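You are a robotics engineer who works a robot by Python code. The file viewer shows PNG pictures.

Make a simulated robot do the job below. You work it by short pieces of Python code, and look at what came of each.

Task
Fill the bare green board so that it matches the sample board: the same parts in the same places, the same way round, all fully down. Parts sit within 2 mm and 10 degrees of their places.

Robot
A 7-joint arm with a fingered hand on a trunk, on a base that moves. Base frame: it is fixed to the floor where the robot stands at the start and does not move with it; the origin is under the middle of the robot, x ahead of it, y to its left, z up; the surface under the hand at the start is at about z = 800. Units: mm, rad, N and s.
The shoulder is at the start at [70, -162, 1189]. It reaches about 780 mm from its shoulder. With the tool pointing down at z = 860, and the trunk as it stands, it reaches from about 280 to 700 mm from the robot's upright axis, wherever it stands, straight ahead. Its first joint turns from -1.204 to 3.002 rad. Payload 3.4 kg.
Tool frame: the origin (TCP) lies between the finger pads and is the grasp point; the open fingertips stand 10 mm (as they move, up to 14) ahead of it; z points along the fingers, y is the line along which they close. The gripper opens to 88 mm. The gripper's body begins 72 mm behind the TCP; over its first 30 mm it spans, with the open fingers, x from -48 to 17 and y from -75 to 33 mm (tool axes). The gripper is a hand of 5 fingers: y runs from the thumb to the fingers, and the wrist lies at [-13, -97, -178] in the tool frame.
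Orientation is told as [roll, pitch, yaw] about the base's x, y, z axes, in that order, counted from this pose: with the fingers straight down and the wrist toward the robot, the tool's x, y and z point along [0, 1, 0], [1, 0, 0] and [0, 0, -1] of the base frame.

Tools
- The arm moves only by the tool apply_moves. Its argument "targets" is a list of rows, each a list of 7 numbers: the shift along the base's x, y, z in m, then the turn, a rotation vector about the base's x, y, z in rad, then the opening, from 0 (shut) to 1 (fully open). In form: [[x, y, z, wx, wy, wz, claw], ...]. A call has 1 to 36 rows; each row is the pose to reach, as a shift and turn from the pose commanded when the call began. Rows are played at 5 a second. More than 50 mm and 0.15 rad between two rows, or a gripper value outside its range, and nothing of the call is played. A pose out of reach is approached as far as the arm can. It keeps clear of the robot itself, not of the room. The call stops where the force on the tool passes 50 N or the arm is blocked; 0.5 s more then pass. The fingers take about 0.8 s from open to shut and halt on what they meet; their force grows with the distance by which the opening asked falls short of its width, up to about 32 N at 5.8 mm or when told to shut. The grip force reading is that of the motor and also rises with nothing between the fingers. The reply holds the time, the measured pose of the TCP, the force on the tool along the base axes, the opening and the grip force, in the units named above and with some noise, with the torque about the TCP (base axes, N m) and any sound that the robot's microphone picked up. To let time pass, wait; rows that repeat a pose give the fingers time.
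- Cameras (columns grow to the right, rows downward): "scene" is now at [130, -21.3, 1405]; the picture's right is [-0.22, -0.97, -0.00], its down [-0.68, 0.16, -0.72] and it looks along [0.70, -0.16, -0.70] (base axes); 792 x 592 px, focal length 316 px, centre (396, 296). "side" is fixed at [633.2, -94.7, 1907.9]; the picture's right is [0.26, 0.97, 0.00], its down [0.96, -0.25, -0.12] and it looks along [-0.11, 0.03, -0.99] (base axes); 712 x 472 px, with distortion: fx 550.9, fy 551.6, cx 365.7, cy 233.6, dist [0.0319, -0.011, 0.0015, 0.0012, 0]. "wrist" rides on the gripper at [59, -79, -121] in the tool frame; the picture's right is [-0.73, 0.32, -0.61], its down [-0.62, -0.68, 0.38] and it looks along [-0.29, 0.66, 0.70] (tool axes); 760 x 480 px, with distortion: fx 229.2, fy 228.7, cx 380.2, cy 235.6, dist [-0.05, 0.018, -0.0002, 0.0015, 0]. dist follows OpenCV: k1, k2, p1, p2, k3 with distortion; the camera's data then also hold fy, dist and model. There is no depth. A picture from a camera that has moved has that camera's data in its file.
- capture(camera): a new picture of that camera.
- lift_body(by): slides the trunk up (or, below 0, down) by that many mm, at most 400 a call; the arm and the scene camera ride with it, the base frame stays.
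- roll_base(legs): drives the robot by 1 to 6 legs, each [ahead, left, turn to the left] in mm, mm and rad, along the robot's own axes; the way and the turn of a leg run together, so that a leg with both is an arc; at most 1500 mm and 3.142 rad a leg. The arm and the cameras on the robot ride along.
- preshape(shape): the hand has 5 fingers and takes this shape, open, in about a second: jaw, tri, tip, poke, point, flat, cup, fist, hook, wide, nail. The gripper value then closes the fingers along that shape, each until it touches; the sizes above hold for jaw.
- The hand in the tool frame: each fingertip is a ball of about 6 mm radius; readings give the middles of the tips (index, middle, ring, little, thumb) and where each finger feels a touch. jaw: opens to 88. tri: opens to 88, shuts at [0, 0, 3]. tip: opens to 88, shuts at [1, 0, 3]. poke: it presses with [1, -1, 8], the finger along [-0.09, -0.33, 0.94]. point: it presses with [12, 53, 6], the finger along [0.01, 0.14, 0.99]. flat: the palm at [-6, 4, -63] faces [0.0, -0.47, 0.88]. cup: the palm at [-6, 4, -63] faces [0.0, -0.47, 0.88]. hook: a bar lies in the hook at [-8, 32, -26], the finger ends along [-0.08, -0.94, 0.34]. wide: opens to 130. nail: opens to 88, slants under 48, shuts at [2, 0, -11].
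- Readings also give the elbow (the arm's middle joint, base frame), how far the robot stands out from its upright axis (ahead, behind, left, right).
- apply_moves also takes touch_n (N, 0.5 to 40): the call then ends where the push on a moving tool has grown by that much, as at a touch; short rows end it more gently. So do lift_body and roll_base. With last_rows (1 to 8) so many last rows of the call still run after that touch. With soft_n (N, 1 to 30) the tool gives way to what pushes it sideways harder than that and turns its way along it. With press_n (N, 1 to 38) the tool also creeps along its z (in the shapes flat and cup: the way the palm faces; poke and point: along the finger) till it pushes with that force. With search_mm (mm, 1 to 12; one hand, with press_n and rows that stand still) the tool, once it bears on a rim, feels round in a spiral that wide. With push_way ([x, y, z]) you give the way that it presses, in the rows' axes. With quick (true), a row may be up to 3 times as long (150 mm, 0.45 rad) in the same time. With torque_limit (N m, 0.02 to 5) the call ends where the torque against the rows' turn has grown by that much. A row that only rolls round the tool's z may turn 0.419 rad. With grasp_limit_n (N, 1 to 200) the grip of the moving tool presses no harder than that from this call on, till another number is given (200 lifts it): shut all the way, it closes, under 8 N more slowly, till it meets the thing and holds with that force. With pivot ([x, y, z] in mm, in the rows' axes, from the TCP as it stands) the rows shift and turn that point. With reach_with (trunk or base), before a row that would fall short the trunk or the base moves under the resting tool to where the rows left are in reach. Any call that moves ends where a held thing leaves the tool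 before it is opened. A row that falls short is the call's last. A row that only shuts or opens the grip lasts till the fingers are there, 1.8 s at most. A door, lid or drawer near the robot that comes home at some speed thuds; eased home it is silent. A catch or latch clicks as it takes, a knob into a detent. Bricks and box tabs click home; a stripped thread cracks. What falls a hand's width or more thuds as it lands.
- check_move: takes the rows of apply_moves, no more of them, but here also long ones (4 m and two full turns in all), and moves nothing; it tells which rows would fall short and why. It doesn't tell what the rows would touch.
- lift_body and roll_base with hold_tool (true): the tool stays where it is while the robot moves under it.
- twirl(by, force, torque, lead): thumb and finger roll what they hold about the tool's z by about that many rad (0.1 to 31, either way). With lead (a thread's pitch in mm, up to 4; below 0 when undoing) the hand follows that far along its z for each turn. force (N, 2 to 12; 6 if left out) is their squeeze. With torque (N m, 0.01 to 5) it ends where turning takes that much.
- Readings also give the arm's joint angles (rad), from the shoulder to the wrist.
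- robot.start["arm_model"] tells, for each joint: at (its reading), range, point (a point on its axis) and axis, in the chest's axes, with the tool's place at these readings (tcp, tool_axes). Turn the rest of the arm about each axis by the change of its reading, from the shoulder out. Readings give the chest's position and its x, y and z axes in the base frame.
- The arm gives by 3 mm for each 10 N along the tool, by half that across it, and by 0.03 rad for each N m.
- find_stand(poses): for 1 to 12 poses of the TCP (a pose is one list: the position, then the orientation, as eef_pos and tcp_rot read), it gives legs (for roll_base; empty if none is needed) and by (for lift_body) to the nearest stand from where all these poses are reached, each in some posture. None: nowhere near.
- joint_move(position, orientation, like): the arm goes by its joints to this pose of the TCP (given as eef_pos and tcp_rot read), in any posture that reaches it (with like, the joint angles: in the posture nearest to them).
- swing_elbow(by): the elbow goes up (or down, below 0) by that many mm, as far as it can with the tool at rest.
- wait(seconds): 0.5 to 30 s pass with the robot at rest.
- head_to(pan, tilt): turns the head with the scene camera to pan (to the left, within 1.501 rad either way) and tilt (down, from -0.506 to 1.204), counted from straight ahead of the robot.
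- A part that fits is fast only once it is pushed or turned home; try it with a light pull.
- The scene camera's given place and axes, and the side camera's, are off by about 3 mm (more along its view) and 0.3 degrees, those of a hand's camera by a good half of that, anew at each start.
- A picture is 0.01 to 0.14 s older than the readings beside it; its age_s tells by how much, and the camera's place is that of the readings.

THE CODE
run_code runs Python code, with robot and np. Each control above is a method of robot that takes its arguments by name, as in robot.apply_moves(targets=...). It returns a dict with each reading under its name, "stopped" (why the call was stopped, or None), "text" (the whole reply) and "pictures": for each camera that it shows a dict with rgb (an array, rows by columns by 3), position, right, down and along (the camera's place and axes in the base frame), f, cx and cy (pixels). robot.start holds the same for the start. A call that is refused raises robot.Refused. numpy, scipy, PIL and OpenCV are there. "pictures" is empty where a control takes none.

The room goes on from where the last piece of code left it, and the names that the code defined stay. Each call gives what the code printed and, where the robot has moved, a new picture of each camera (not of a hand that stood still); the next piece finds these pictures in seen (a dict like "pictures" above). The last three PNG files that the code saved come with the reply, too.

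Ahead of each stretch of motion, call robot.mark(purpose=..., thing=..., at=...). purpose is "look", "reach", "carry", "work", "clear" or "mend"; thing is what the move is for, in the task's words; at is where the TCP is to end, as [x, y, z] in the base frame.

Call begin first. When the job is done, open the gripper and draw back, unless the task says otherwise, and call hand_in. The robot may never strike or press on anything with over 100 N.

Request:
begin()

```text
The code runs in /workdir/runs/start0.
time_s: 0.0
eef_pos: [370.8, -404.0, 1057.6]
tcp_rot: [0.0, 0.002, -0.001]
ft_force: [0.3, 0.9, -0.7]
moment: [-0.01, -0.02, -0.04]
opening: 87.7
grasp_force: 0.1
shape: jaw
fingertips: [[4.9, 49.0, 1.3], [-9.7, 49.8, 3.3], [-22.9, 49.6, 0.0], [-35.3, 48.1, -16.3], [-0.7, -50.7, 1.7]]
joint angles: [-0.086, 2.559, -0.723, 2.135, 0.867, 0.175, 1.395]
elbow: [113.0, -349.6, 1433.5]
trunk travel left (down, up): [-675.0, 265.0]
robot x, y, heading: [-1.2, 2.8, 0.0]
stands out: [434.0, 261.0, 261.0, 460.0]
chest position: [0.6, -2.1, 1188.5]
chest axes: [[1.0, 0.0, 0.0], [0.0, 1.0, 0.0021], [0.0, -0.0021, 1.0]]
head pan, tilt: [-0.225, 0.771]
at 0 s; pictures: scene, wrist, side
```

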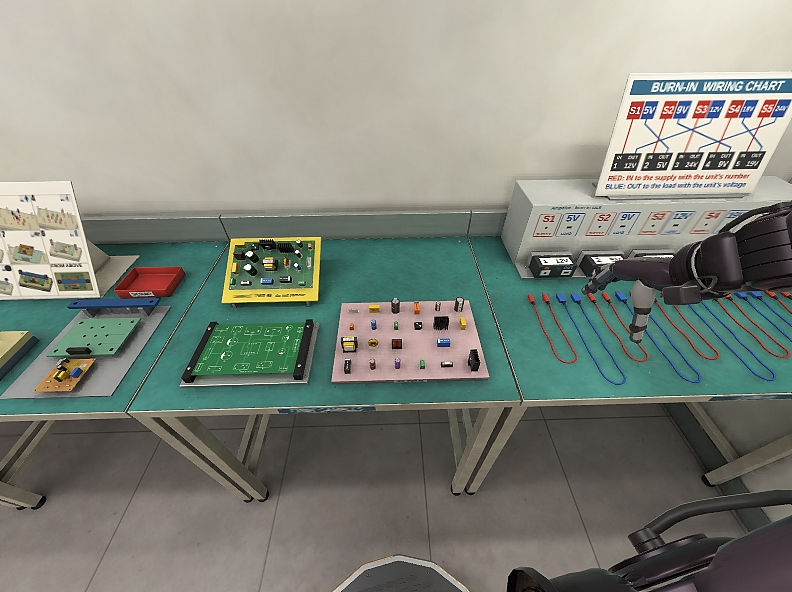

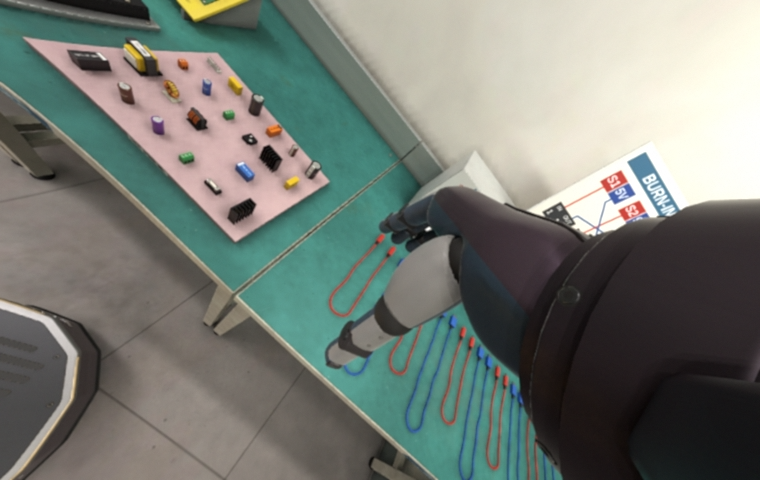

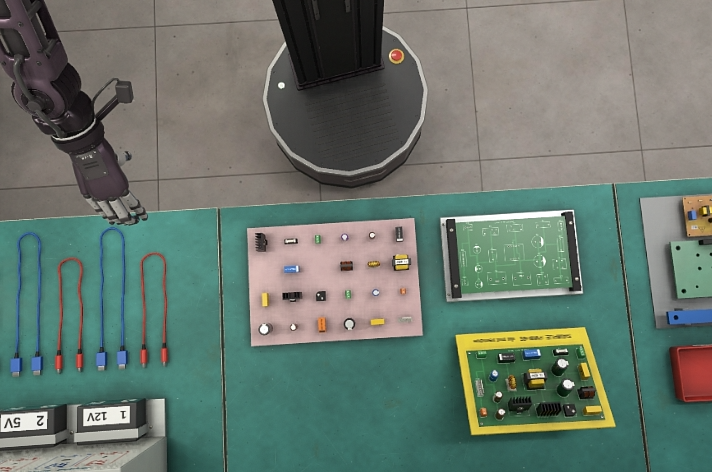

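```python
import cv2, json
from PIL import Image
S=robot.start
print({k:(v if k not in('pictures','text') else None) for k,v in S.items()})
P=S['pictures']
for k,v in P.items(): print(k,{a:b for a,b in v.items() if a!='rgb'})
def crop(img,x0,y0,x1,y1,s,name):
    c=cv2.resize(np.ascontiguousarray(img[y0:y1,x0:x1]),None,fx=s,fy=s,interpolation=cv2.INTER_CUBIC)
    Image.fromarray(c).save(name)
crop(P['side']['rgb'],435,200,625,445,5,'a.png')
crop(P['side']['rgb'],240,210,430,355,6,'b.png')
crop(P['scene']['rgb'],170,225,500,395,4,'c.png')
```

```text
{'stopped': None, 'text': None, 'time_s': 0.0, 'eef_pos': [370.8, -404.0, 1057.6], 'tcp_rot': [0.0, 0.002, -0.001], 'ft_force': [0.3, 0.9, -0.7], 'moment': [-0.01, -0.02, -0.04], 'opening': 87.7, 'grasp_force': 0.1, 'shape': 'jaw', 'fingertips': [[4.9, 49.0, 1.3], [-9.7, 49.8, 3.3], [-22.9, 49.6, 0.0], [-35.3, 48.1, -16.3], [-0.7, -50.7, 1.7]], 'joint angles': [-0.086, 2.559, -0.723, 2.135, 0.867, 0.175, 1.395], 'elbow': [113.0, -349.6, 1433.5], 'trunk travel left (down, up)': [-675.0, 265.0], 'robot x, y, heading': [-1.2, 2.8, 0.0], 'stands out': [434.0, 261.0, 261.0, 460.0], 'chest position': [0.6, -2.1, 1188.5], 'chest axes': [[1.0, 0.0, 0.0], [0.0, 1.0, 0.0021], [0.0, -0.0021, 1.0]], 'head pan, tilt': [-0.225, 0.771], 'pictures': None, 'arm_model': {'at': [-0.08517, 2.55813, -0.72169, 2.13401, 0.86708, 0.17471, 1.39504], 'range': [[-1.15192, 2.96706], [-0.40143, 2.56563], [-2.56563, 2.56563], [0.03491, 2.51327], [-2.86234, 2.86234], [-1.41372, 1.41372], [-3.00197, 3.00197]], 'point': [[70.0, -92.6, 0.2], [70.0, -159.1, 0.3], [76.5, -210.0, 77.5], [112.3, -344.5, 245.5], [172.4, -380.7, 191.9], [273.3, -411.5, 49.2], [306.4, -411.7, 5.2]], 'axis': [[0.0, -1.0, 0.0021], [-0.9964, 0.0002, 0.085], [0.0709, -0.5491, 0.8328],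 [0.6934, 0.6273, 0.3546], [0.5684, -0.1738, -0.8042], [0.7863, -0.1729, 0.5932], [0.6019, -0.0026, -0.7986]], 'slides': [False, False, False, False, False, False, False], 'tcp': [370.2, -399.5, -128.7], 'tool_axes': [[0.0, 1.0, -0.0032], [1.0, 0.0, 0.0001], [0.0001, -0.0032, -1.0]]}}
scene {'position': array([ 130. ,  -21.3, 1405. ]), 'right': array([-0.2228, -0.9749, -0.0021]), 'down': array([-0.6792,  0.1568, -0.7171]), 'along': array([ 0.6994, -0.1584, -0.697 ]), 'f': 315.8, 'cx': 396.0, 'cy': 296.0, 'age_s': 0.093}
wrist {'position': array([ 291.6, -345.2, 1179. ]), 'right': array([ 0.322 , -0.7262,  0.6074]), 'down': array([-0.6816, -0.6231, -0.3836]), 'along': array([ 0.6571, -0.2905, -0.6956]), 'f': 229.2, 'cx': 380.2, 'cy': 235.6, 'fy': 228.7, 'dist': array([-0.05  ,  0.018 , -0.0002,  0.0015,  0.    ]), 'model': 'radial', 'age_s': 0.108}
side {'position': array([ 633.2,  -94.7, 1907.9]), 'right': array([0.255 , 0.9669, 0.    ]), 'down': array([ 0.9604, -0.2533, -0.1161]), 'along': array([-0.1123,  0.0296, -0.9932]), 'f': 550.9, 'cx': 365.7, 'cy': 233.6, 'fy': 551.6, 'dist': array([ 0.0319, -0.011 ,  0.0015,  0.0012,  0.    ]), 'model': 'radial', 'age_s': 0.112}
at 0 s; pictures: a.png, b.png, c.png
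```

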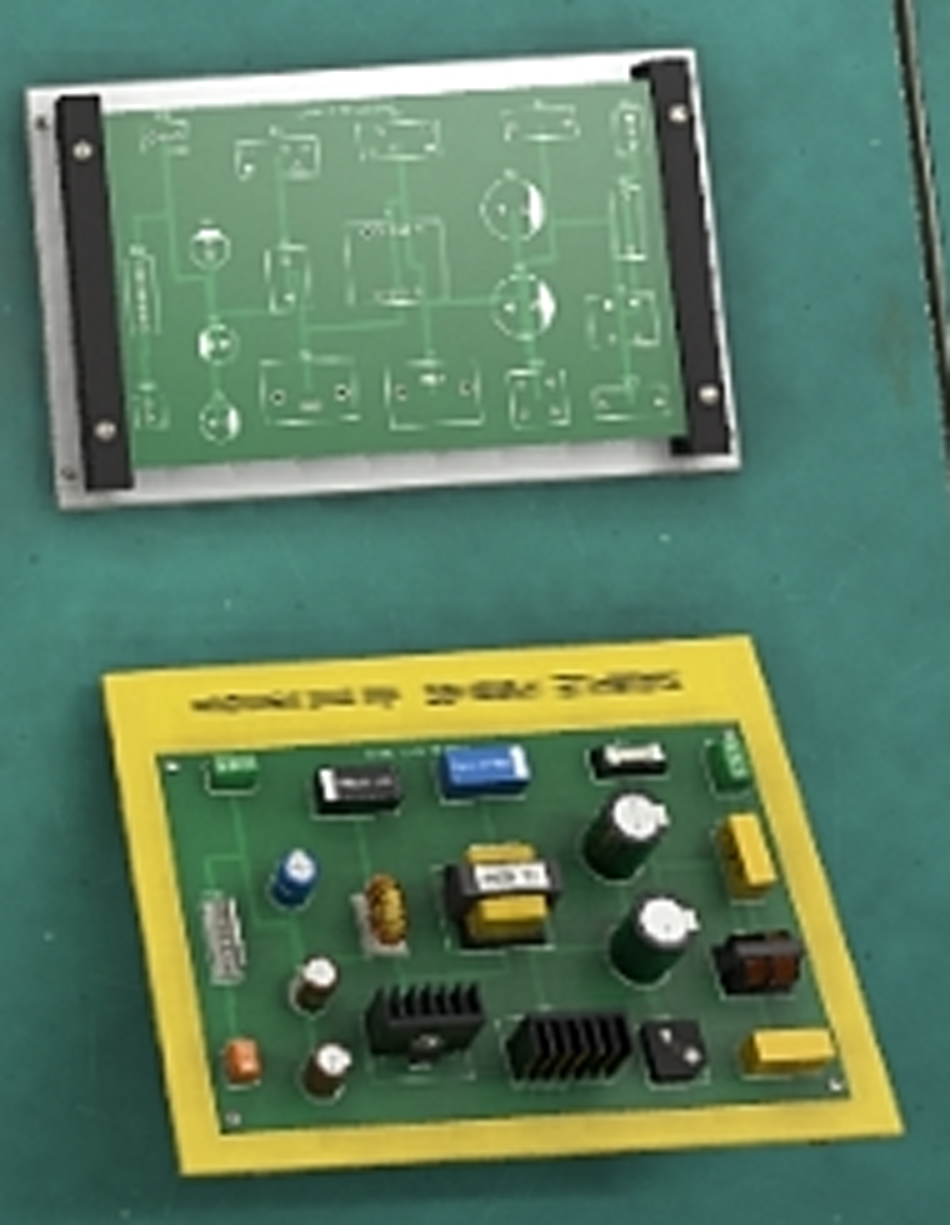

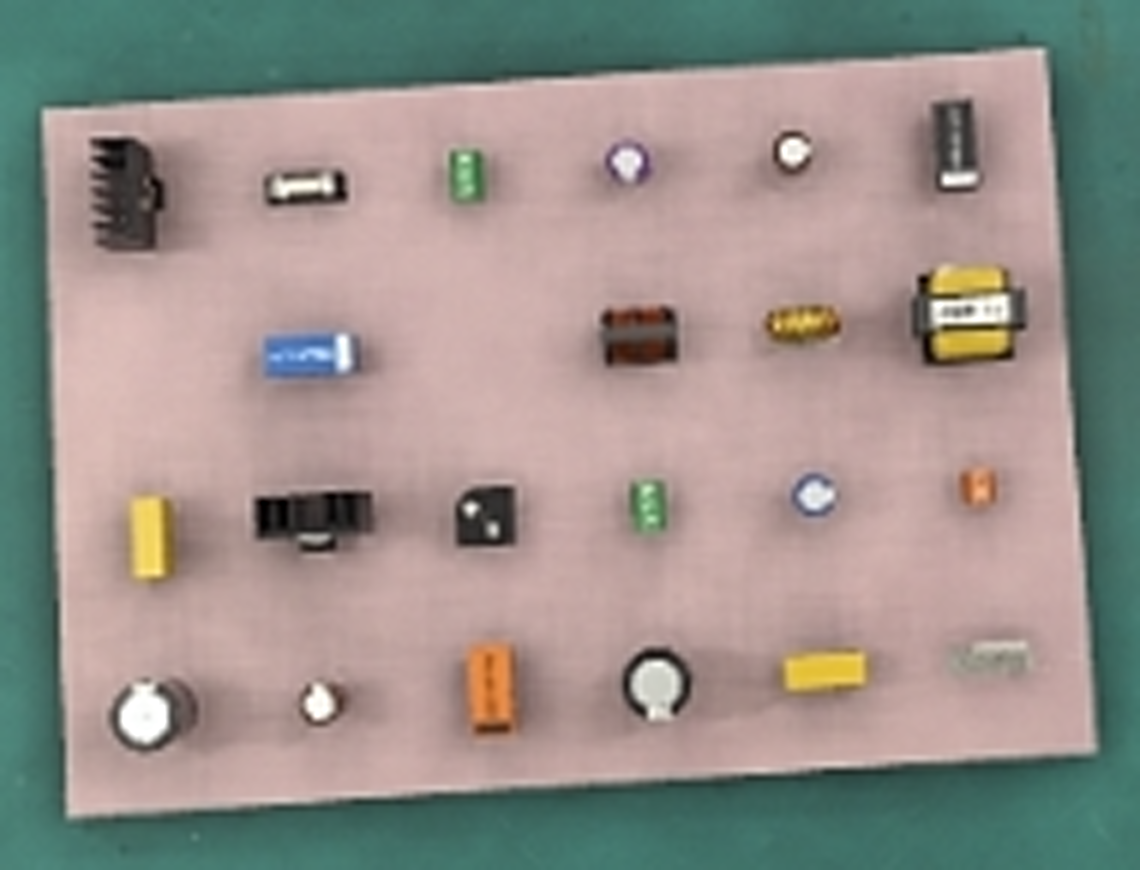

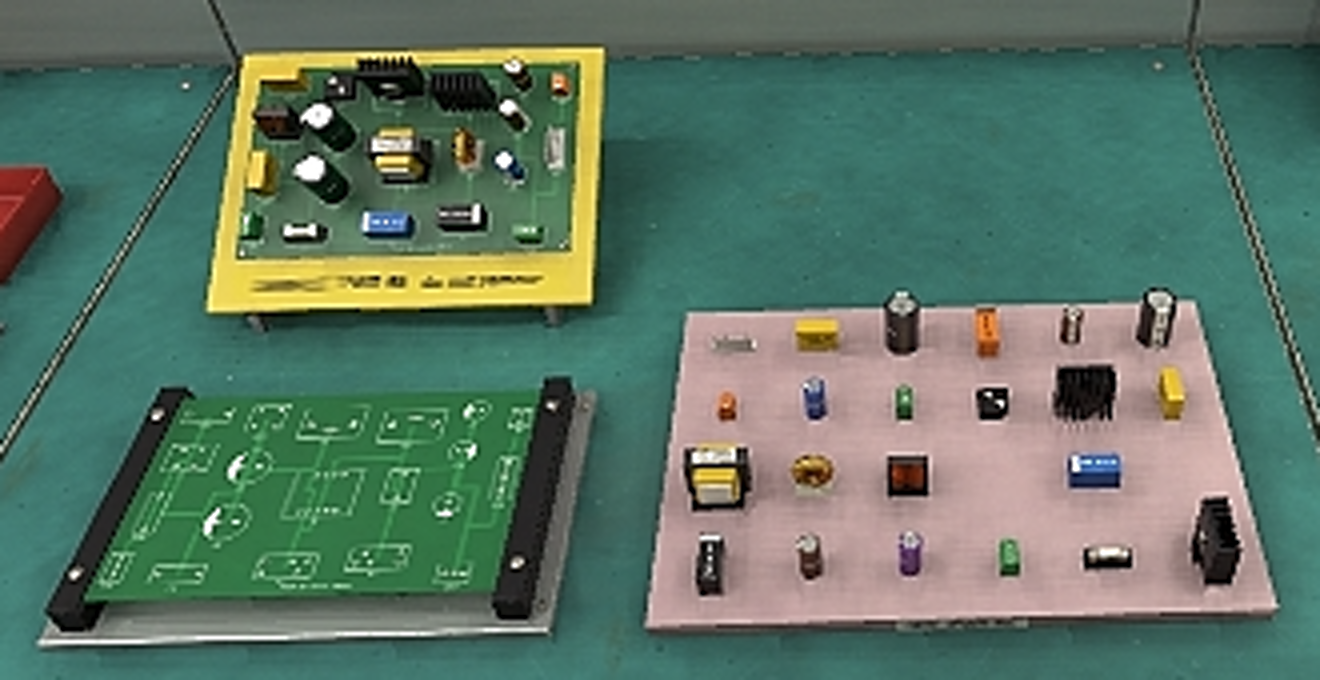

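```python
import time
print(S['text'] if S['text'] else '')
print([m for m in dir(robot) if not m.startswith('_')])
def avg(cam,n=12):
    acc=[];p=None
    for i in range(n):
        r=robot.capture(camera=cam); p=r['pictures'][cam]; acc.append(p['rgb'].astype(np.float32))
    a=np.array(acc); q=dict(p); q['rgb']=a.mean(0); q['sd']=a.std(0).mean()
    return q
t=time.time()
side0=avg('side',16); scene0=avg('scene',16); wrist0=avg('wrist',8)
print(time.time()-t, side0['sd'],scene0['sd'],wrist0['sd'])
def crop(img,x0,y0,x1,y1,s,name,rot=False,gamma=1.0):
    c=np.ascontiguousarray(img[y0:y1,x0:x1]).astype(np.float32)
    c=cv2.resize(c,None,fx=s,fy=s,interpolation=cv2.INTER_LANCZOS4)
    c=255*(np.clip(c,0,255)/255)**gamma
    if rot: c=c[::-1,::-1]
    Image.fromarray(c.astype(np.uint8)).save(name)
crop(side0['rgb'],455,325,620,440,9,'a.png',True,0.7)
crop(side0['rgb'],240,210,430,355,8,'b.png',True,0.7)
crop(side0['rgb'],435,205,590,308,10,'c.png',True)
print(robot.capture(camera='side')['text'])
```

```text
time_s: 0.0
eef_pos: [370.8, -404.0, 1057.6]
tcp_rot: [0.0, 0.002, -0.001]
ft_force: [0.3, 0.9, -0.7]
moment: [-0.01, -0.02, -0.04]
opening: 87.7
grasp_force: 0.1
shape: jaw
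fingertips: [[4.9, 49.0, 1.3], [-9.7, 49.8, 3.3], [-22.9, 49.6, 0.0], [-35.3, 48.1, -16.3], [-0.7, -50.7, 1.7]]
joint angles: [-0.086, 2.559, -0.723, 2.135, 0.867, 0.175, 1.395]
elbow: [113.0, -349.6, 1433.5]
trunk travel left (down, up): [-675.0, 265.0]
robot x, y, heading: [-1.2, 2.8, 0.0]
stands out: [434.0, 261.0, 261.0, 460.0]
chest position: [0.6, -2.1, 1188.5]
chest axes: [[1.0, 0.0, 0.0], [0.0, 1.0, 0.0021], [0.0, -0.0021, 1.0]]
head pan, tilt: [-0.225, 0.771]
['Refused', 'start']
18.064831256866455 0.7317623 0.7280585 3.4541104
taken
at 0 s; pictures: a.png, b.png, c.png
```

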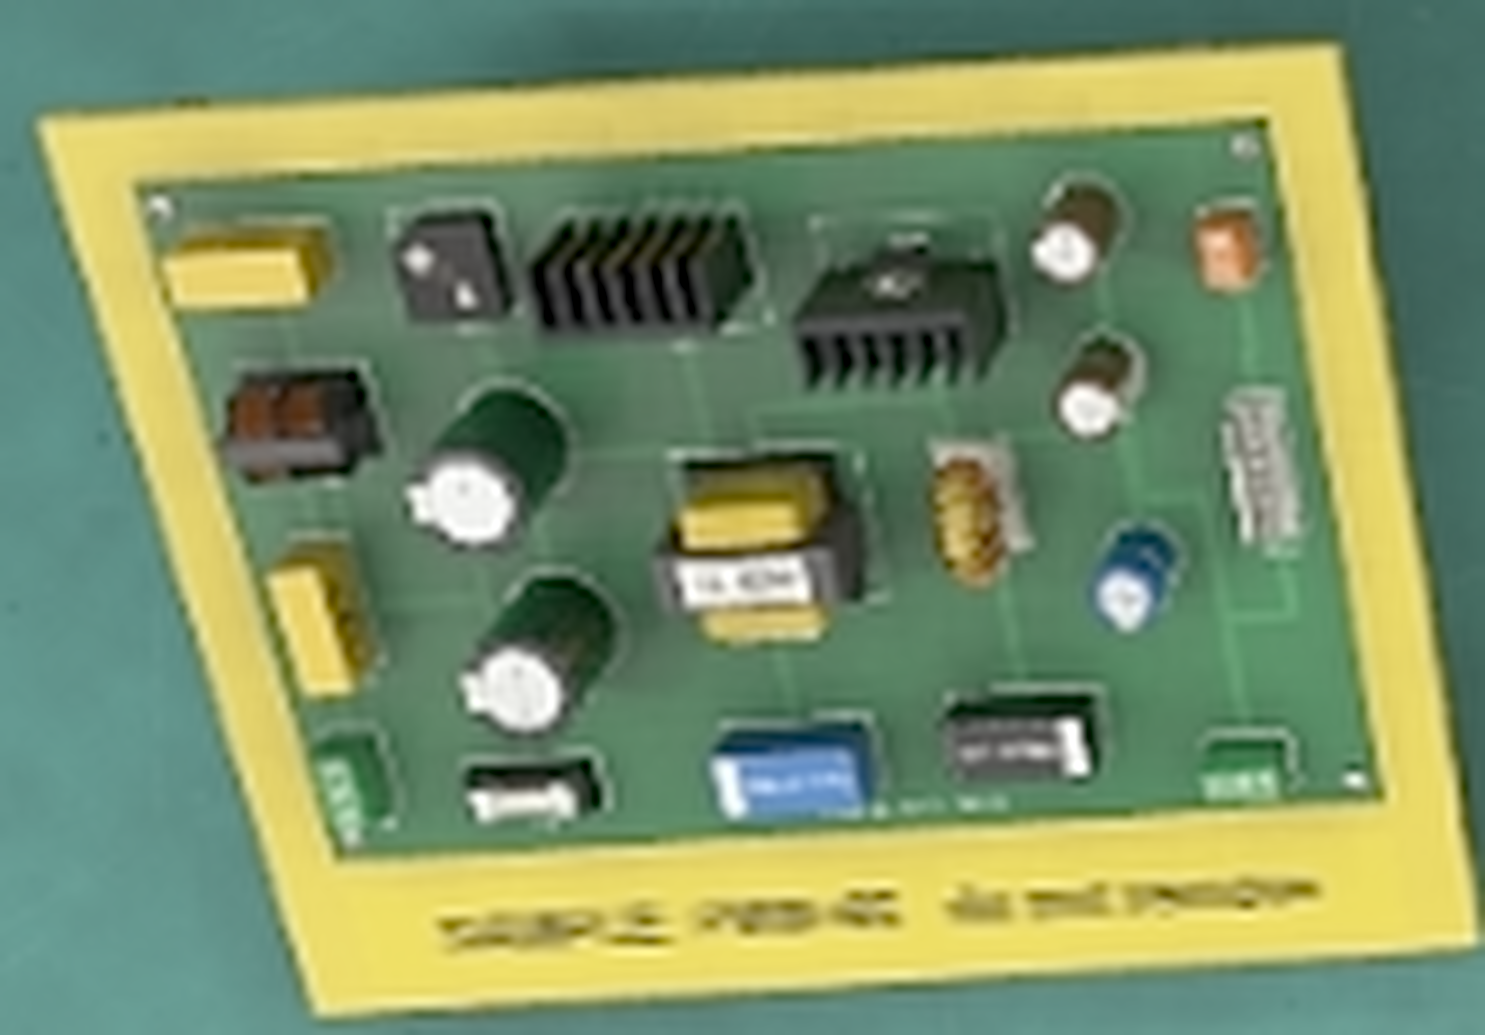

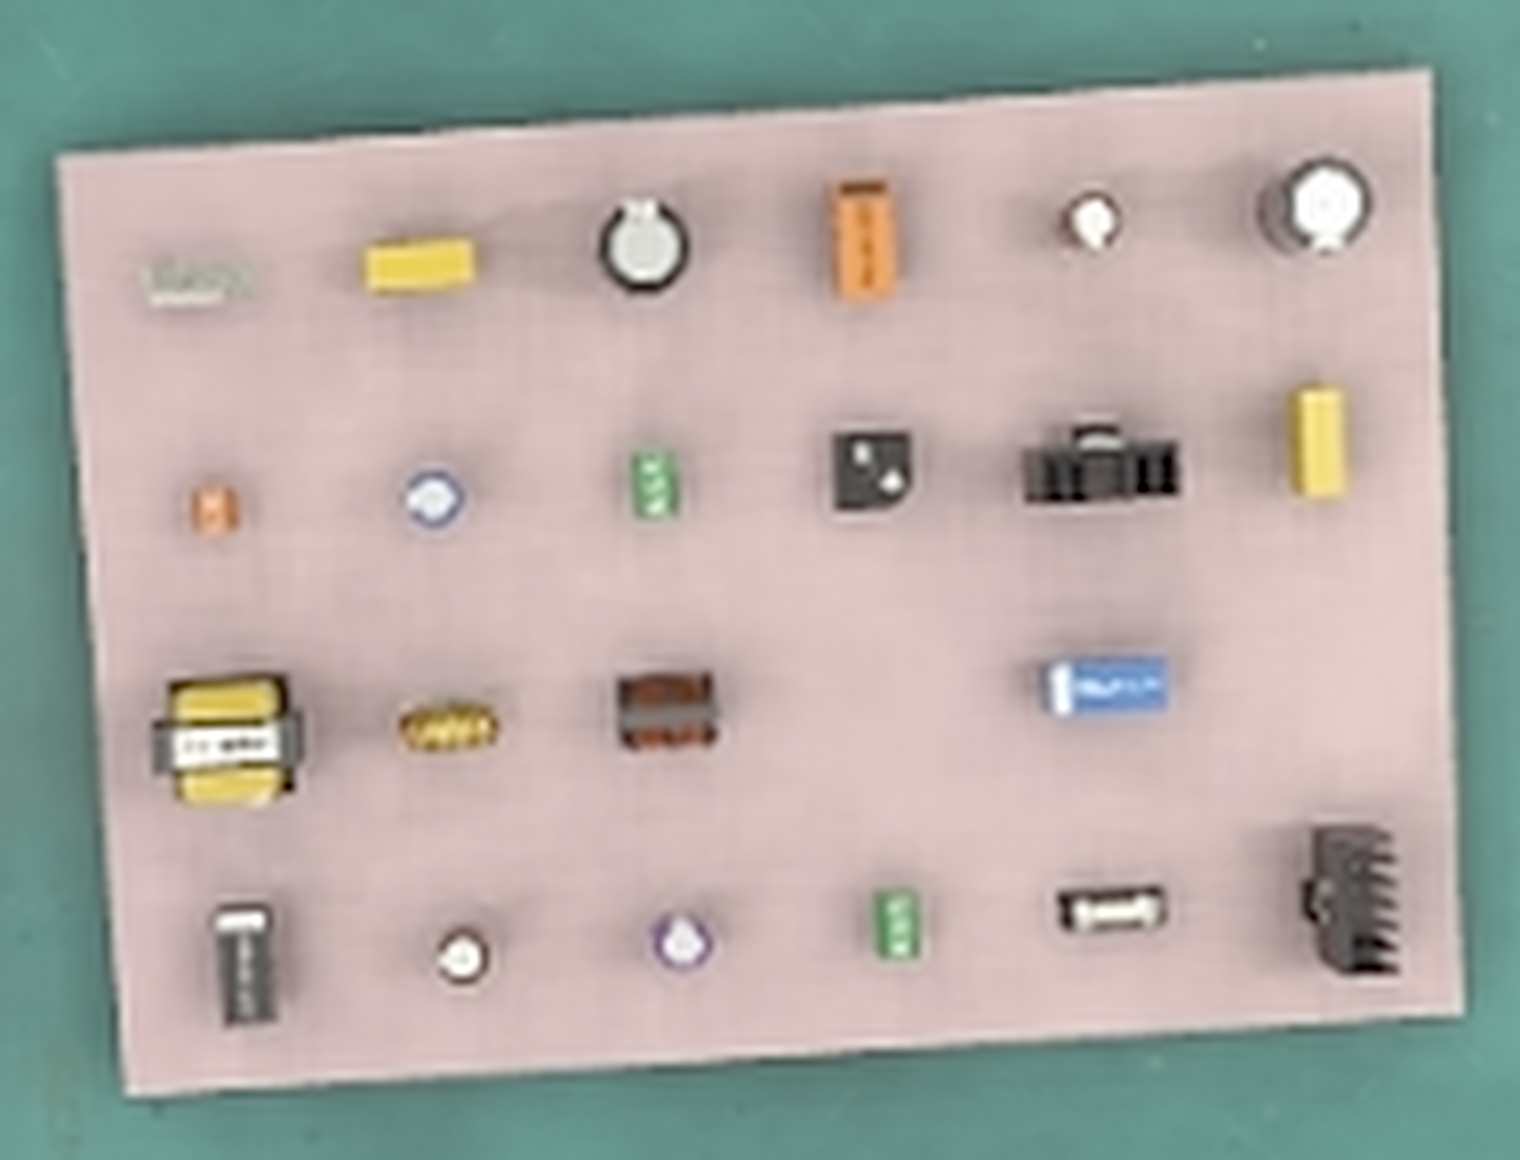

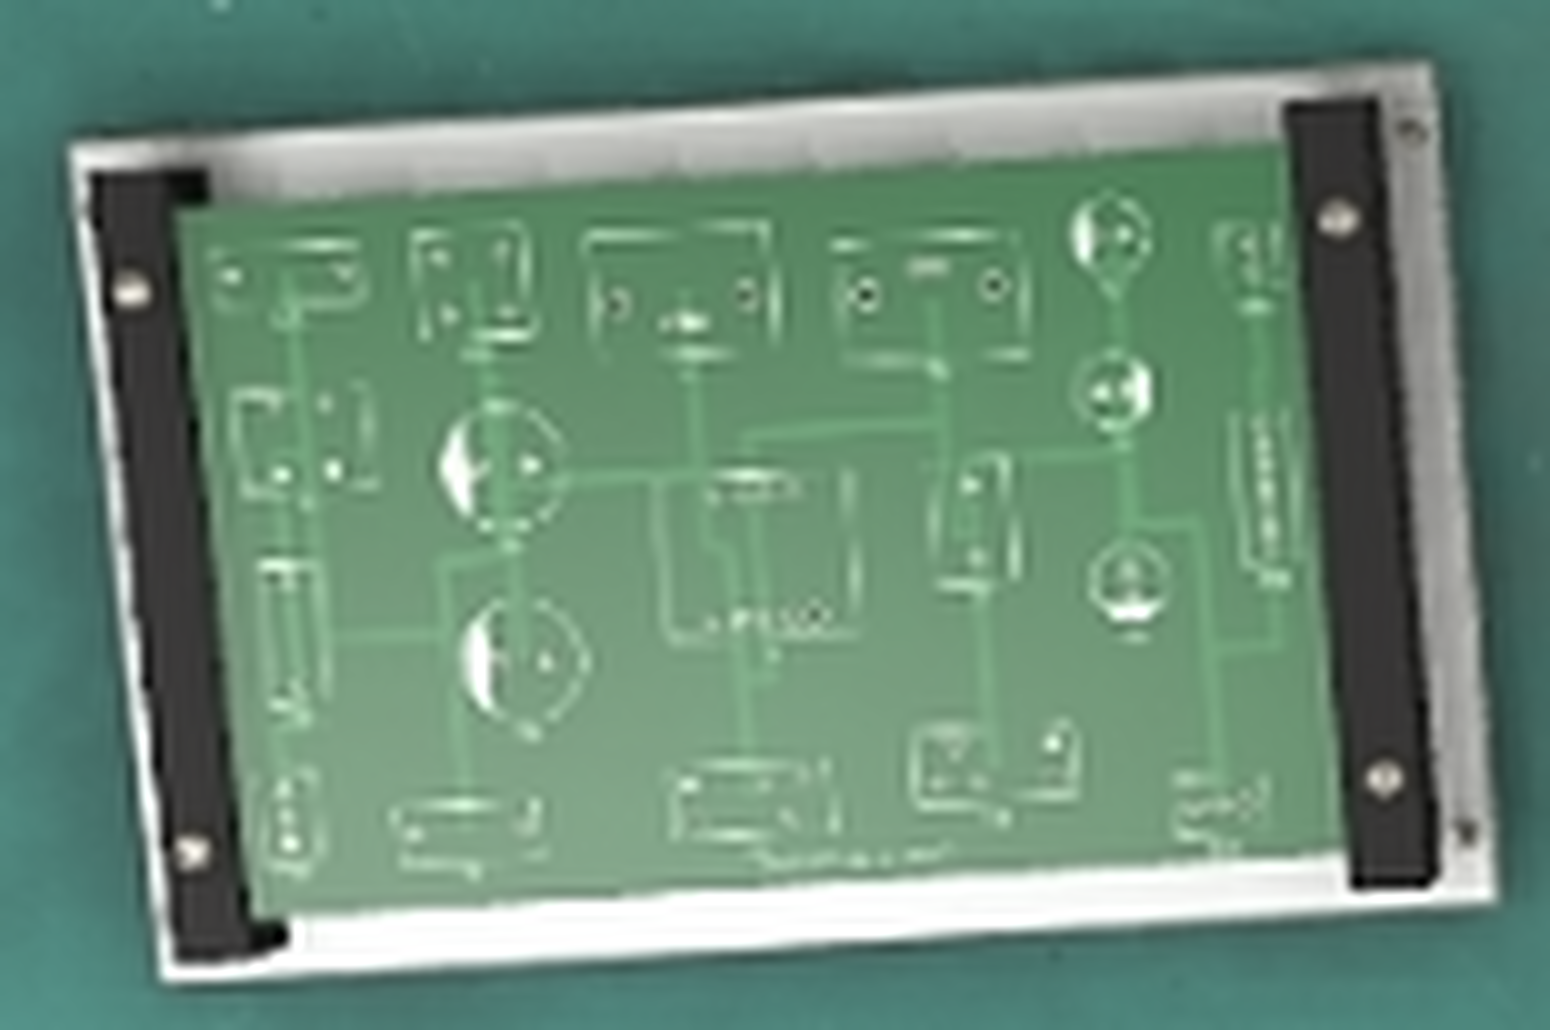

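```python
from scipy.spatial.transform import Rotation as Rot
from scipy.optimize import least_squares
def camR(c):
    R=np.array([c['right'],c['down'],c['along']],float)
    u,_,vt=np.linalg.svd(R); return u@vt
def proj(c,X):
    X=np.atleast_2d(np.array(X,float)); p=(X-c['position'])@camR(c).T
    x=p[:,0]/p[:,2]; y=p[:,1]/p[:,2]
    d=c.get('dist')
    if d is not None:
        k1,k2,p1,p2,k3=d; r2=x*x+y*y; f=1+k1*r2+k2*r2*r2+k3*r2**3
        x,y=x*f+2*p1*x*y+p2*(r2+2*x*x), y*f+p1*(r2+2*y*y)+2*p2*x*y
    return np.stack([c['f']*x+c['cx'],c.get('fy',c['f'])*y+c['cy']],1)
def ray(c,uv):
    uv=np.atleast_2d(np.array(uv,float))
    xd=(uv[:,0]-c['cx'])/c['f']; yd=(uv[:,1]-c['cy'])/c.get('fy',c['f'])
    x,y=xd.copy(),yd.copy(); d=c.get('dist')
    if d is not None:
        k1,k2,p1,p2,k3=d
        for i in range(40):
            r2=x*x+y*y; f=1+k1*r2+k2*r2*r2+k3*r2**3
            x=(xd-2*p1*x*y-p2*(r2+2*x*x))/f; y=(yd-p1*(r2+2*y*y)-2*p2*x*y)/f
    v=np.stack([x,y,np.ones_like(x)],1)@camR(c)
    return v/np.linalg.norm(v,axis=1,keepdims=True)
def onz(c,uv,z):
    v=ray(c,uv); t=(z-c['position'][2])/v[:,2]; return c['position']+v*t[:,None]
def tri(obs):
    A=np.zeros((3,3));b=np.zeros(3)
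    for c,uv in obs:
        v=ray(c,uv)[0];M=np.eye(3)-np.outer(v,v);A+=M;b+=M@c['position']
    X=np.linalg.solve(A,b)
    return X,[np.round(proj(c,X)[0]-uv,2) for c,uv in obs]
# crop px -> image px (pixel centres at integer coordinates)
def un(x0,y0,s,u,v): return np.array([x0+(u+.5)/s-.5,y0+(v+.5)/s-.5])
def unr(x1,y1,s,u,v): return np.array([x1-(u+.5)/s-.5,y1-(v+.5)/s-.5])
np.set_printoptions(precision=2,suppress=True,linewidth=160)
sc=lambda u,v:un(170,225,4,u,v)
for n,a,b in [('foam BL',unr(430,355,8,57,157),sc(686,313)),('foam BR',unr(430,355,8,1431,68),sc(1195,300)),('foam FL',unr(430,355,8,127,1097),sc(647,624)),('foam FR',unr(430,355,8,1465,1014),sc(1277,604)),
 ('screw BL',unr(590,308,10,131,290),sc(157,414)),('screw FL',unr(590,308,10,192,851),sc(75,574)),('screw BR',unr(590,308,10,1338,217),sc(552,405)),('screw FR',unr(590,308,10,1384,778),sc(517,563)),
 ('pcb BL',unr(590,308,10,178,210),sc(190,398)),('pcb FL',unr(590,308,10,256,919),sc(85,601)),
 ('plate FL',unr(590,308,10,163,982),sc(40,643)),('plate FR',unr(590,308,10,1497,902),sc(550,632)),
 ('smp BL',unr(620,440,9,38,120),sc(243,49)),('smp BR',unr(620,440,9,1340,42),sc(605,47)),('smp FL',unr(620,440,9,315,1018),sc(207,311)),('smp FR',unr(620,440,9,1482,943),sc(593,303)),
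 ('bigcap top',unr(430,355,8,644,247),sc(902,303)),('bigcap2',unr(430,355,8,1325,204),sc(1159,299))]:
    print(n,*tri([(side0,a),(scene0,b)]))
crop(scene0['rgb'],215,230,330,310,12,'a.png',False,0.7)
crop(scene0['rgb'],325,290,495,388,9,'b.png',False,0.7)
crop(wrist0['rgb'],10,20,340,250,5,'c.png',False,0.7)
```

```text
foam BL [729.66  -7.65 814.77] [array([-0.85,  0.16]), array([-0.65,  0.03])]
foam BR [ 664.24 -336.23  816.69] [array([-0.94, -0.07]), array([-0.7 ,  0.04])]
foam FL [502.58  36.18 817.29] [array([-1.22,  0.29]), array([-1.21,  0.12])]
foam FR [ 437.85 -289.79  820.95] [array([-0.58, -0.08]), array([-0.56, -0.01])]
screw BL [700.37 307.21 830.25] [array([-1.38,  0.62]), array([-1.37,  0.1 ])]
screw FL [592.72 328.89 829.56] [array([-1.32,  0.69]), array([-1.56,  0.2 ])]
screw BR [654.51  78.16 830.62] [array([-1.14,  0.31]), array([-0.99,  0.07])]
screw FR [546.72  99.5  830.21] [array([-1.16,  0.36]), array([-1.15,  0.12])]
pcb BL [713.25 293.79 826.52] [array([-2.06,  0.87]), array([-1.97,  0.13])]
pcb FL [576.5  322.04 826.16] [array([-1.36,  0.71]), array([-1.63,  0.23])]
plate FL [568.21 350.15 808.48] [array([-1.52,  0.83]), array([-1.88,  0.29])]
plate FR [514.96  87.85 808.31] [array([-1.39,  0.41]), array([-1.41,  0.16])]
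smp BL [953.05 263.2  915.45] [array([-1.28,  0.42]), array([-0.91, -0.04])]
smp BR [906.3   19.41 910.63] [array([-1.13,  0.23]), array([-0.73,  0.  ])]
smp FL [792.36 296.34 823.89] [array([-1.65,  0.65]), array([-1.44,  0.05])]
smp FR [744.59  51.47 822.72] [array([-1.37,  0.32]), array([-1.07,  0.05])]
bigcap top [ 670.78 -139.48  851.73] [array([-1.04,  0.08]), array([-0.79,  0.04])]
bigcap2 [ 639.24 -296.96  850.61] [array([-0.72, -0.04]), array([-0.55,  0.03])]
at 0 s; pictures: a.png, b.png, c.png
```

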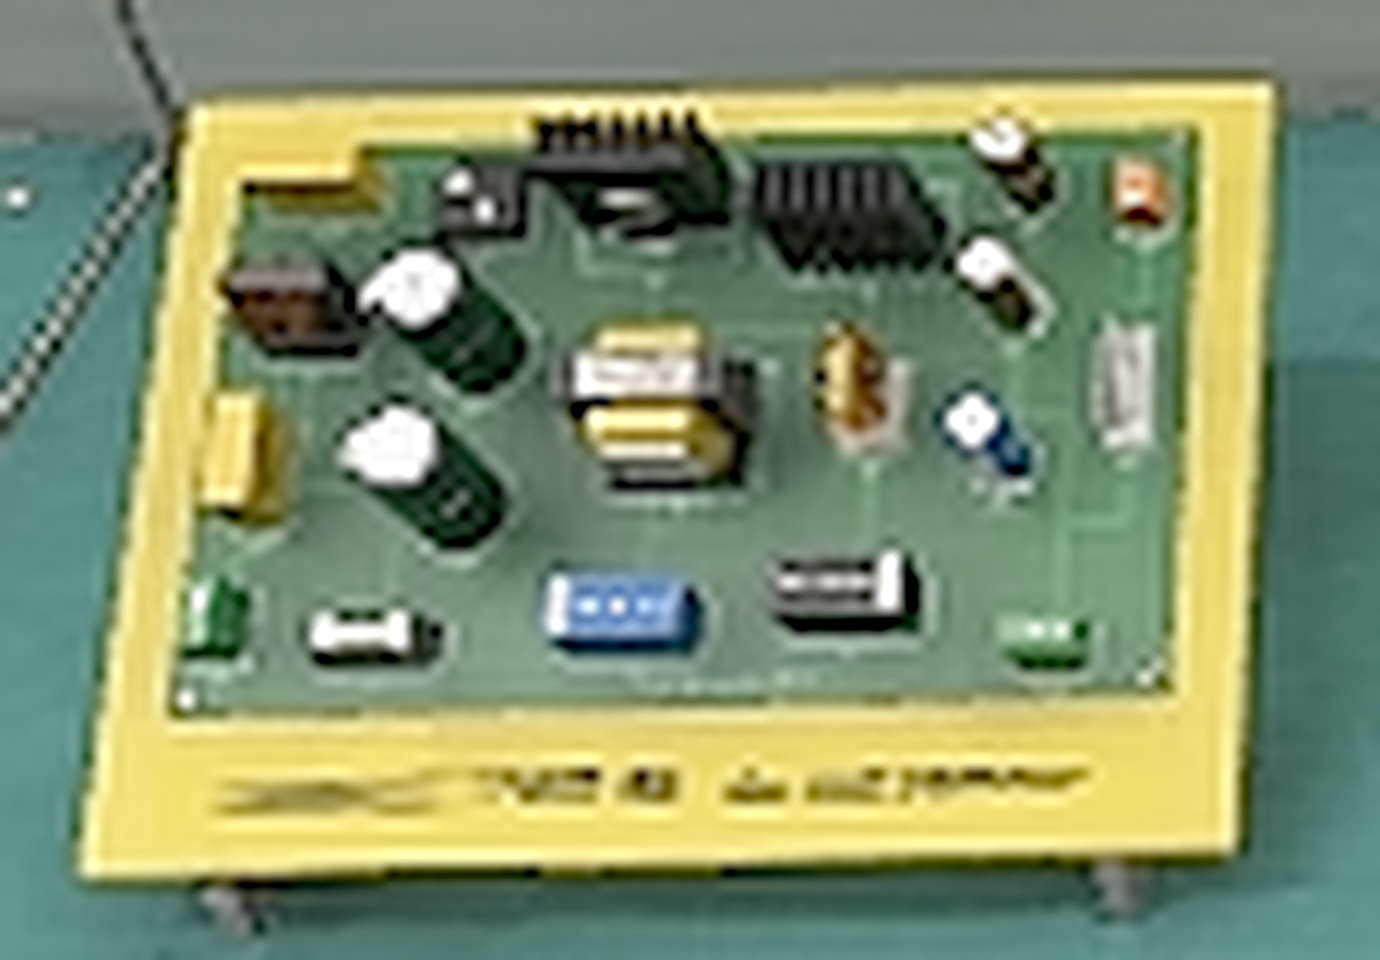

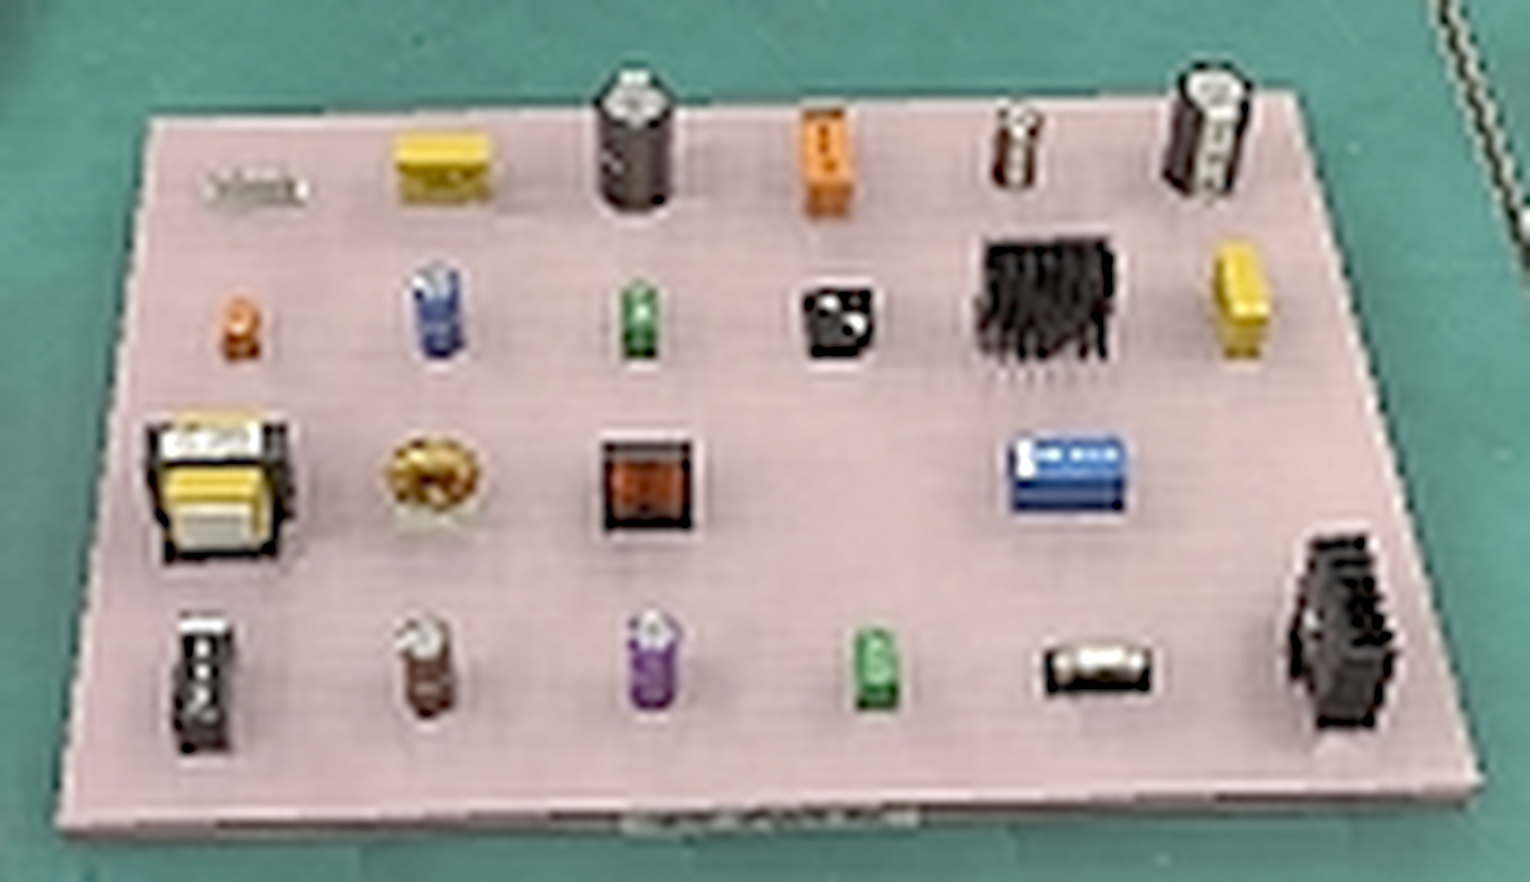

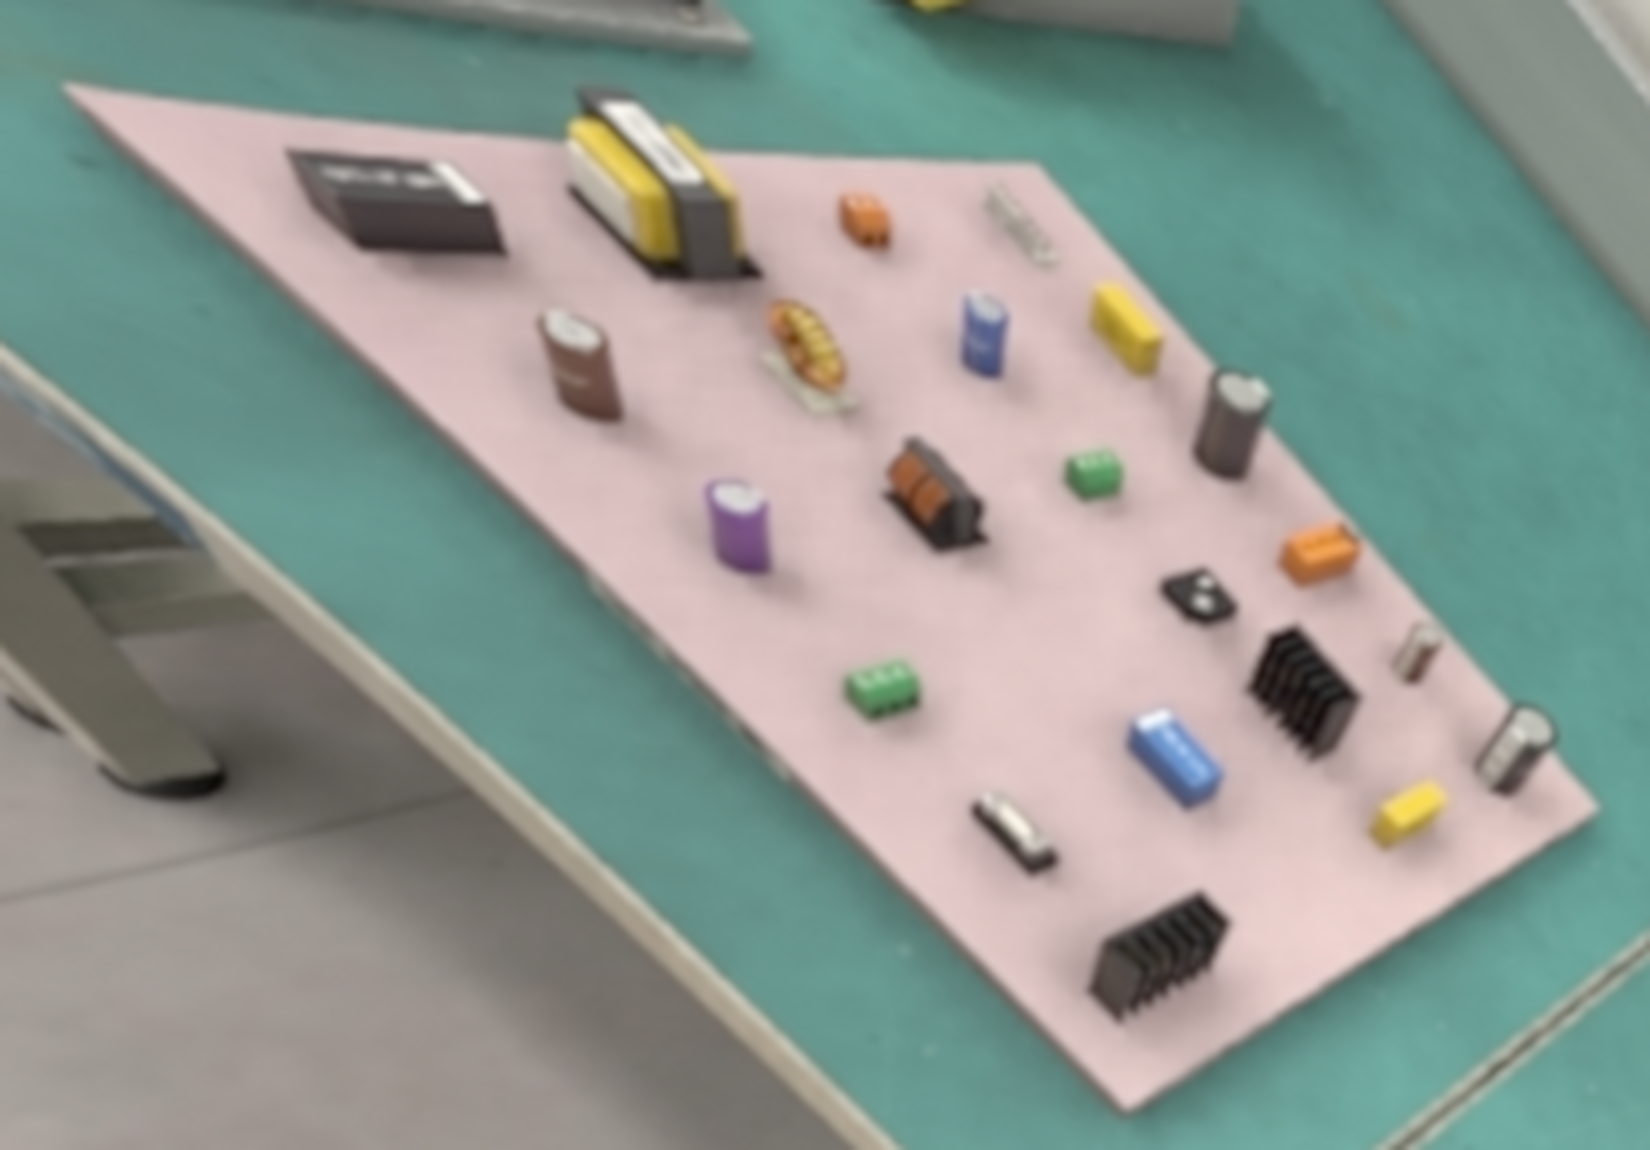

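```python
AM=S['arm_model']
q0=np.array(AM['at']);JP=np.array(AM['point']);JA=np.array(AM['axis']);JA/=np.linalg.norm(JA,axis=1,keepdims=True)
RNG=np.array(AM['range']);T0=np.array(AM['tcp']);R0m=np.array(AM['tool_axes']).T
def rod(a,t):
    K=np.array([[0,-a[2],a[1]],[a[2],0,-a[0]],[-a[1],a[0],0]]);return np.eye(3)+np.sin(t)*K+(1-np.cos(t))*K@K
def fk(q,full=False):
    R=np.eye(3);t=np.zeros(3);pts=[];axs=[]
    for i in range(7):
        pts.append(R@JP[i]+t);axs.append(R@JA[i])
        Ri=rod(JA[i],q[i]-q0[i]);t=R@(JP[i]-Ri@JP[i])+t;R=R@Ri
    if full:return R@T0+t,R@R0m,np.array(pts),np.array(axs)
    return R@T0+t,R@R0m
RD=np.array([[0,1,0],[1,0,0],[0,0,-1.]]).T
def Ryaw(y): return Rot.from_euler('z',y).as_matrix()@RD
def Rrpy(r): return Rot.from_euler('xyz',r).as_matrix()@RD
def ik(p,R,q,m=0.06,it=60):
    q=q.copy()
    for k in range(it):
        t,Rt,pts,axs=fk(q,True)
        e=np.r_[(p-t)/300,Rot.from_matrix(R@Rt.T).as_rotvec()]
        if np.linalg.norm(e)<1e-3:return q,True
        J=np.vstack([np.cross(axs,t-pts).T/300,axs.T])
        w=np.ones(7)
        for _ in range(3):
            Jw=J*w;dq=w*(Jw.T@np.linalg.solve(Jw@Jw.T+1e-3*np.eye(6),e))
            bad=((q<=RNG[:,0]+m+1e-6)&(dq<0))|((q>=RNG[:,1]-m-1e-6)&(dq>0))
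            if not bad.any():break
            w[bad]=0
        s=max(1,np.abs(dq).max()/0.3)
        q=np.clip(q+dq/s,RNG[:,0]+m,RNG[:,1]-m)
    return q,False
print(onz(scene0,[[130,413],[520,402],[222,243],[467,237]],800))
print(onz(side0,[[218,208],[614,183]],800))
print('legs',onz(scene0,[[262,499],[247,500],[456,494],[470,492]],0))
TH=np.radians(-11.3)
def toT(p,th=None):
    th=TH if th is None else th
    p=np.array(p,float);c,s=np.cos(th),np.sin(th);o=p.copy();o[...,0]=c*p[...,0]+s*p[...,1];o[...,1]=-s*p[...,0]+c*p[...,1];return o
def frT(p): return toT(p,-TH)
print(toT(onz(scene0,[[130,413],[520,402]],800)),toT(onz(side0,[[218,208],[614,183]],800)),toT(onz(scene0,[[262,499],[247,500],[456,494],[470,492]],0)))
def yawrange(p):
    q,ok=ik(p,Ryaw(0.5),q0,it=150)
    if not ok:return None
    out=[]
    for sg in(-1,1):
        qq=q.copy();y=0.5
        while abs(y)<5:
            q2,ok=ik(p,Ryaw(y+sg*0.15),qq)
            if not ok:break
            qq=q2;y+=sg*0.15
        out.append(int(np.degrees(y)))
    return out
pts=[(520,100),(520,-170),(685,100),(685,-170),(515,225),(515,415),(630,225),(630,415)]
for bx,by,cz in [(150,230,1188),(230,230,1188),(230,230,1260),(230,230,1120),(280,230,1220),(230,180,1188),(230,280,1188)]:
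    print(bx,by,cz,[yawrange(np.array([x-bx,y-by,845-cz])) for x,y in pts])
```

```text
[[ 530.08  432.56  800.  ]
 [ 377.49 -336.22  800.  ]
 [1114.1   349.22  800.  ]
 [ 963.32 -458.09  800.  ]]
[[ 380.65 -338.71  800.  ]
 [ 536.25  452.49  800.  ]]
legs [[ 563.94  411.06    0.  ]
 [ 573.34  466.98    0.  ]
 [ 413.24 -321.76    0.  ]
 [ 407.49 -377.3     0.  ]]
[[ 435.05  528.04  800.  ]
 [ 436.05 -255.74  800.  ]] [[ 439.64 -257.56  800.  ]
 [ 437.19  548.79  800.  ]] [[ 472.46  513.6     0.  ]
 [ 470.73  570.27    0.  ]
 [ 468.28 -234.55    0.  ]
 [ 473.52 -290.14    0.  ]]
150 230 1188 [None, [-74, 71], None, None, None, None, None, None]
230 230 1188 [None, [-91, 140], None, None, None, None, None, None]
230 230 1260 [[-48, 260], [-14, 286], None, None, None, None, None, None]
230 230 1120 [None, [-40, 286], [20, 80], [-108, 71], None, None, None, None]
280 230 1220 [None, [-74, 166], None, None, None, None, None, None]
230 180 1188 [None, [-40, 148], None, [28, 28], None, None, None, None]
230 280 1188 [None, [-117, 105], None, None, None, None, None, None]
at 0 s; pictures: none, as the robot has not moved
```

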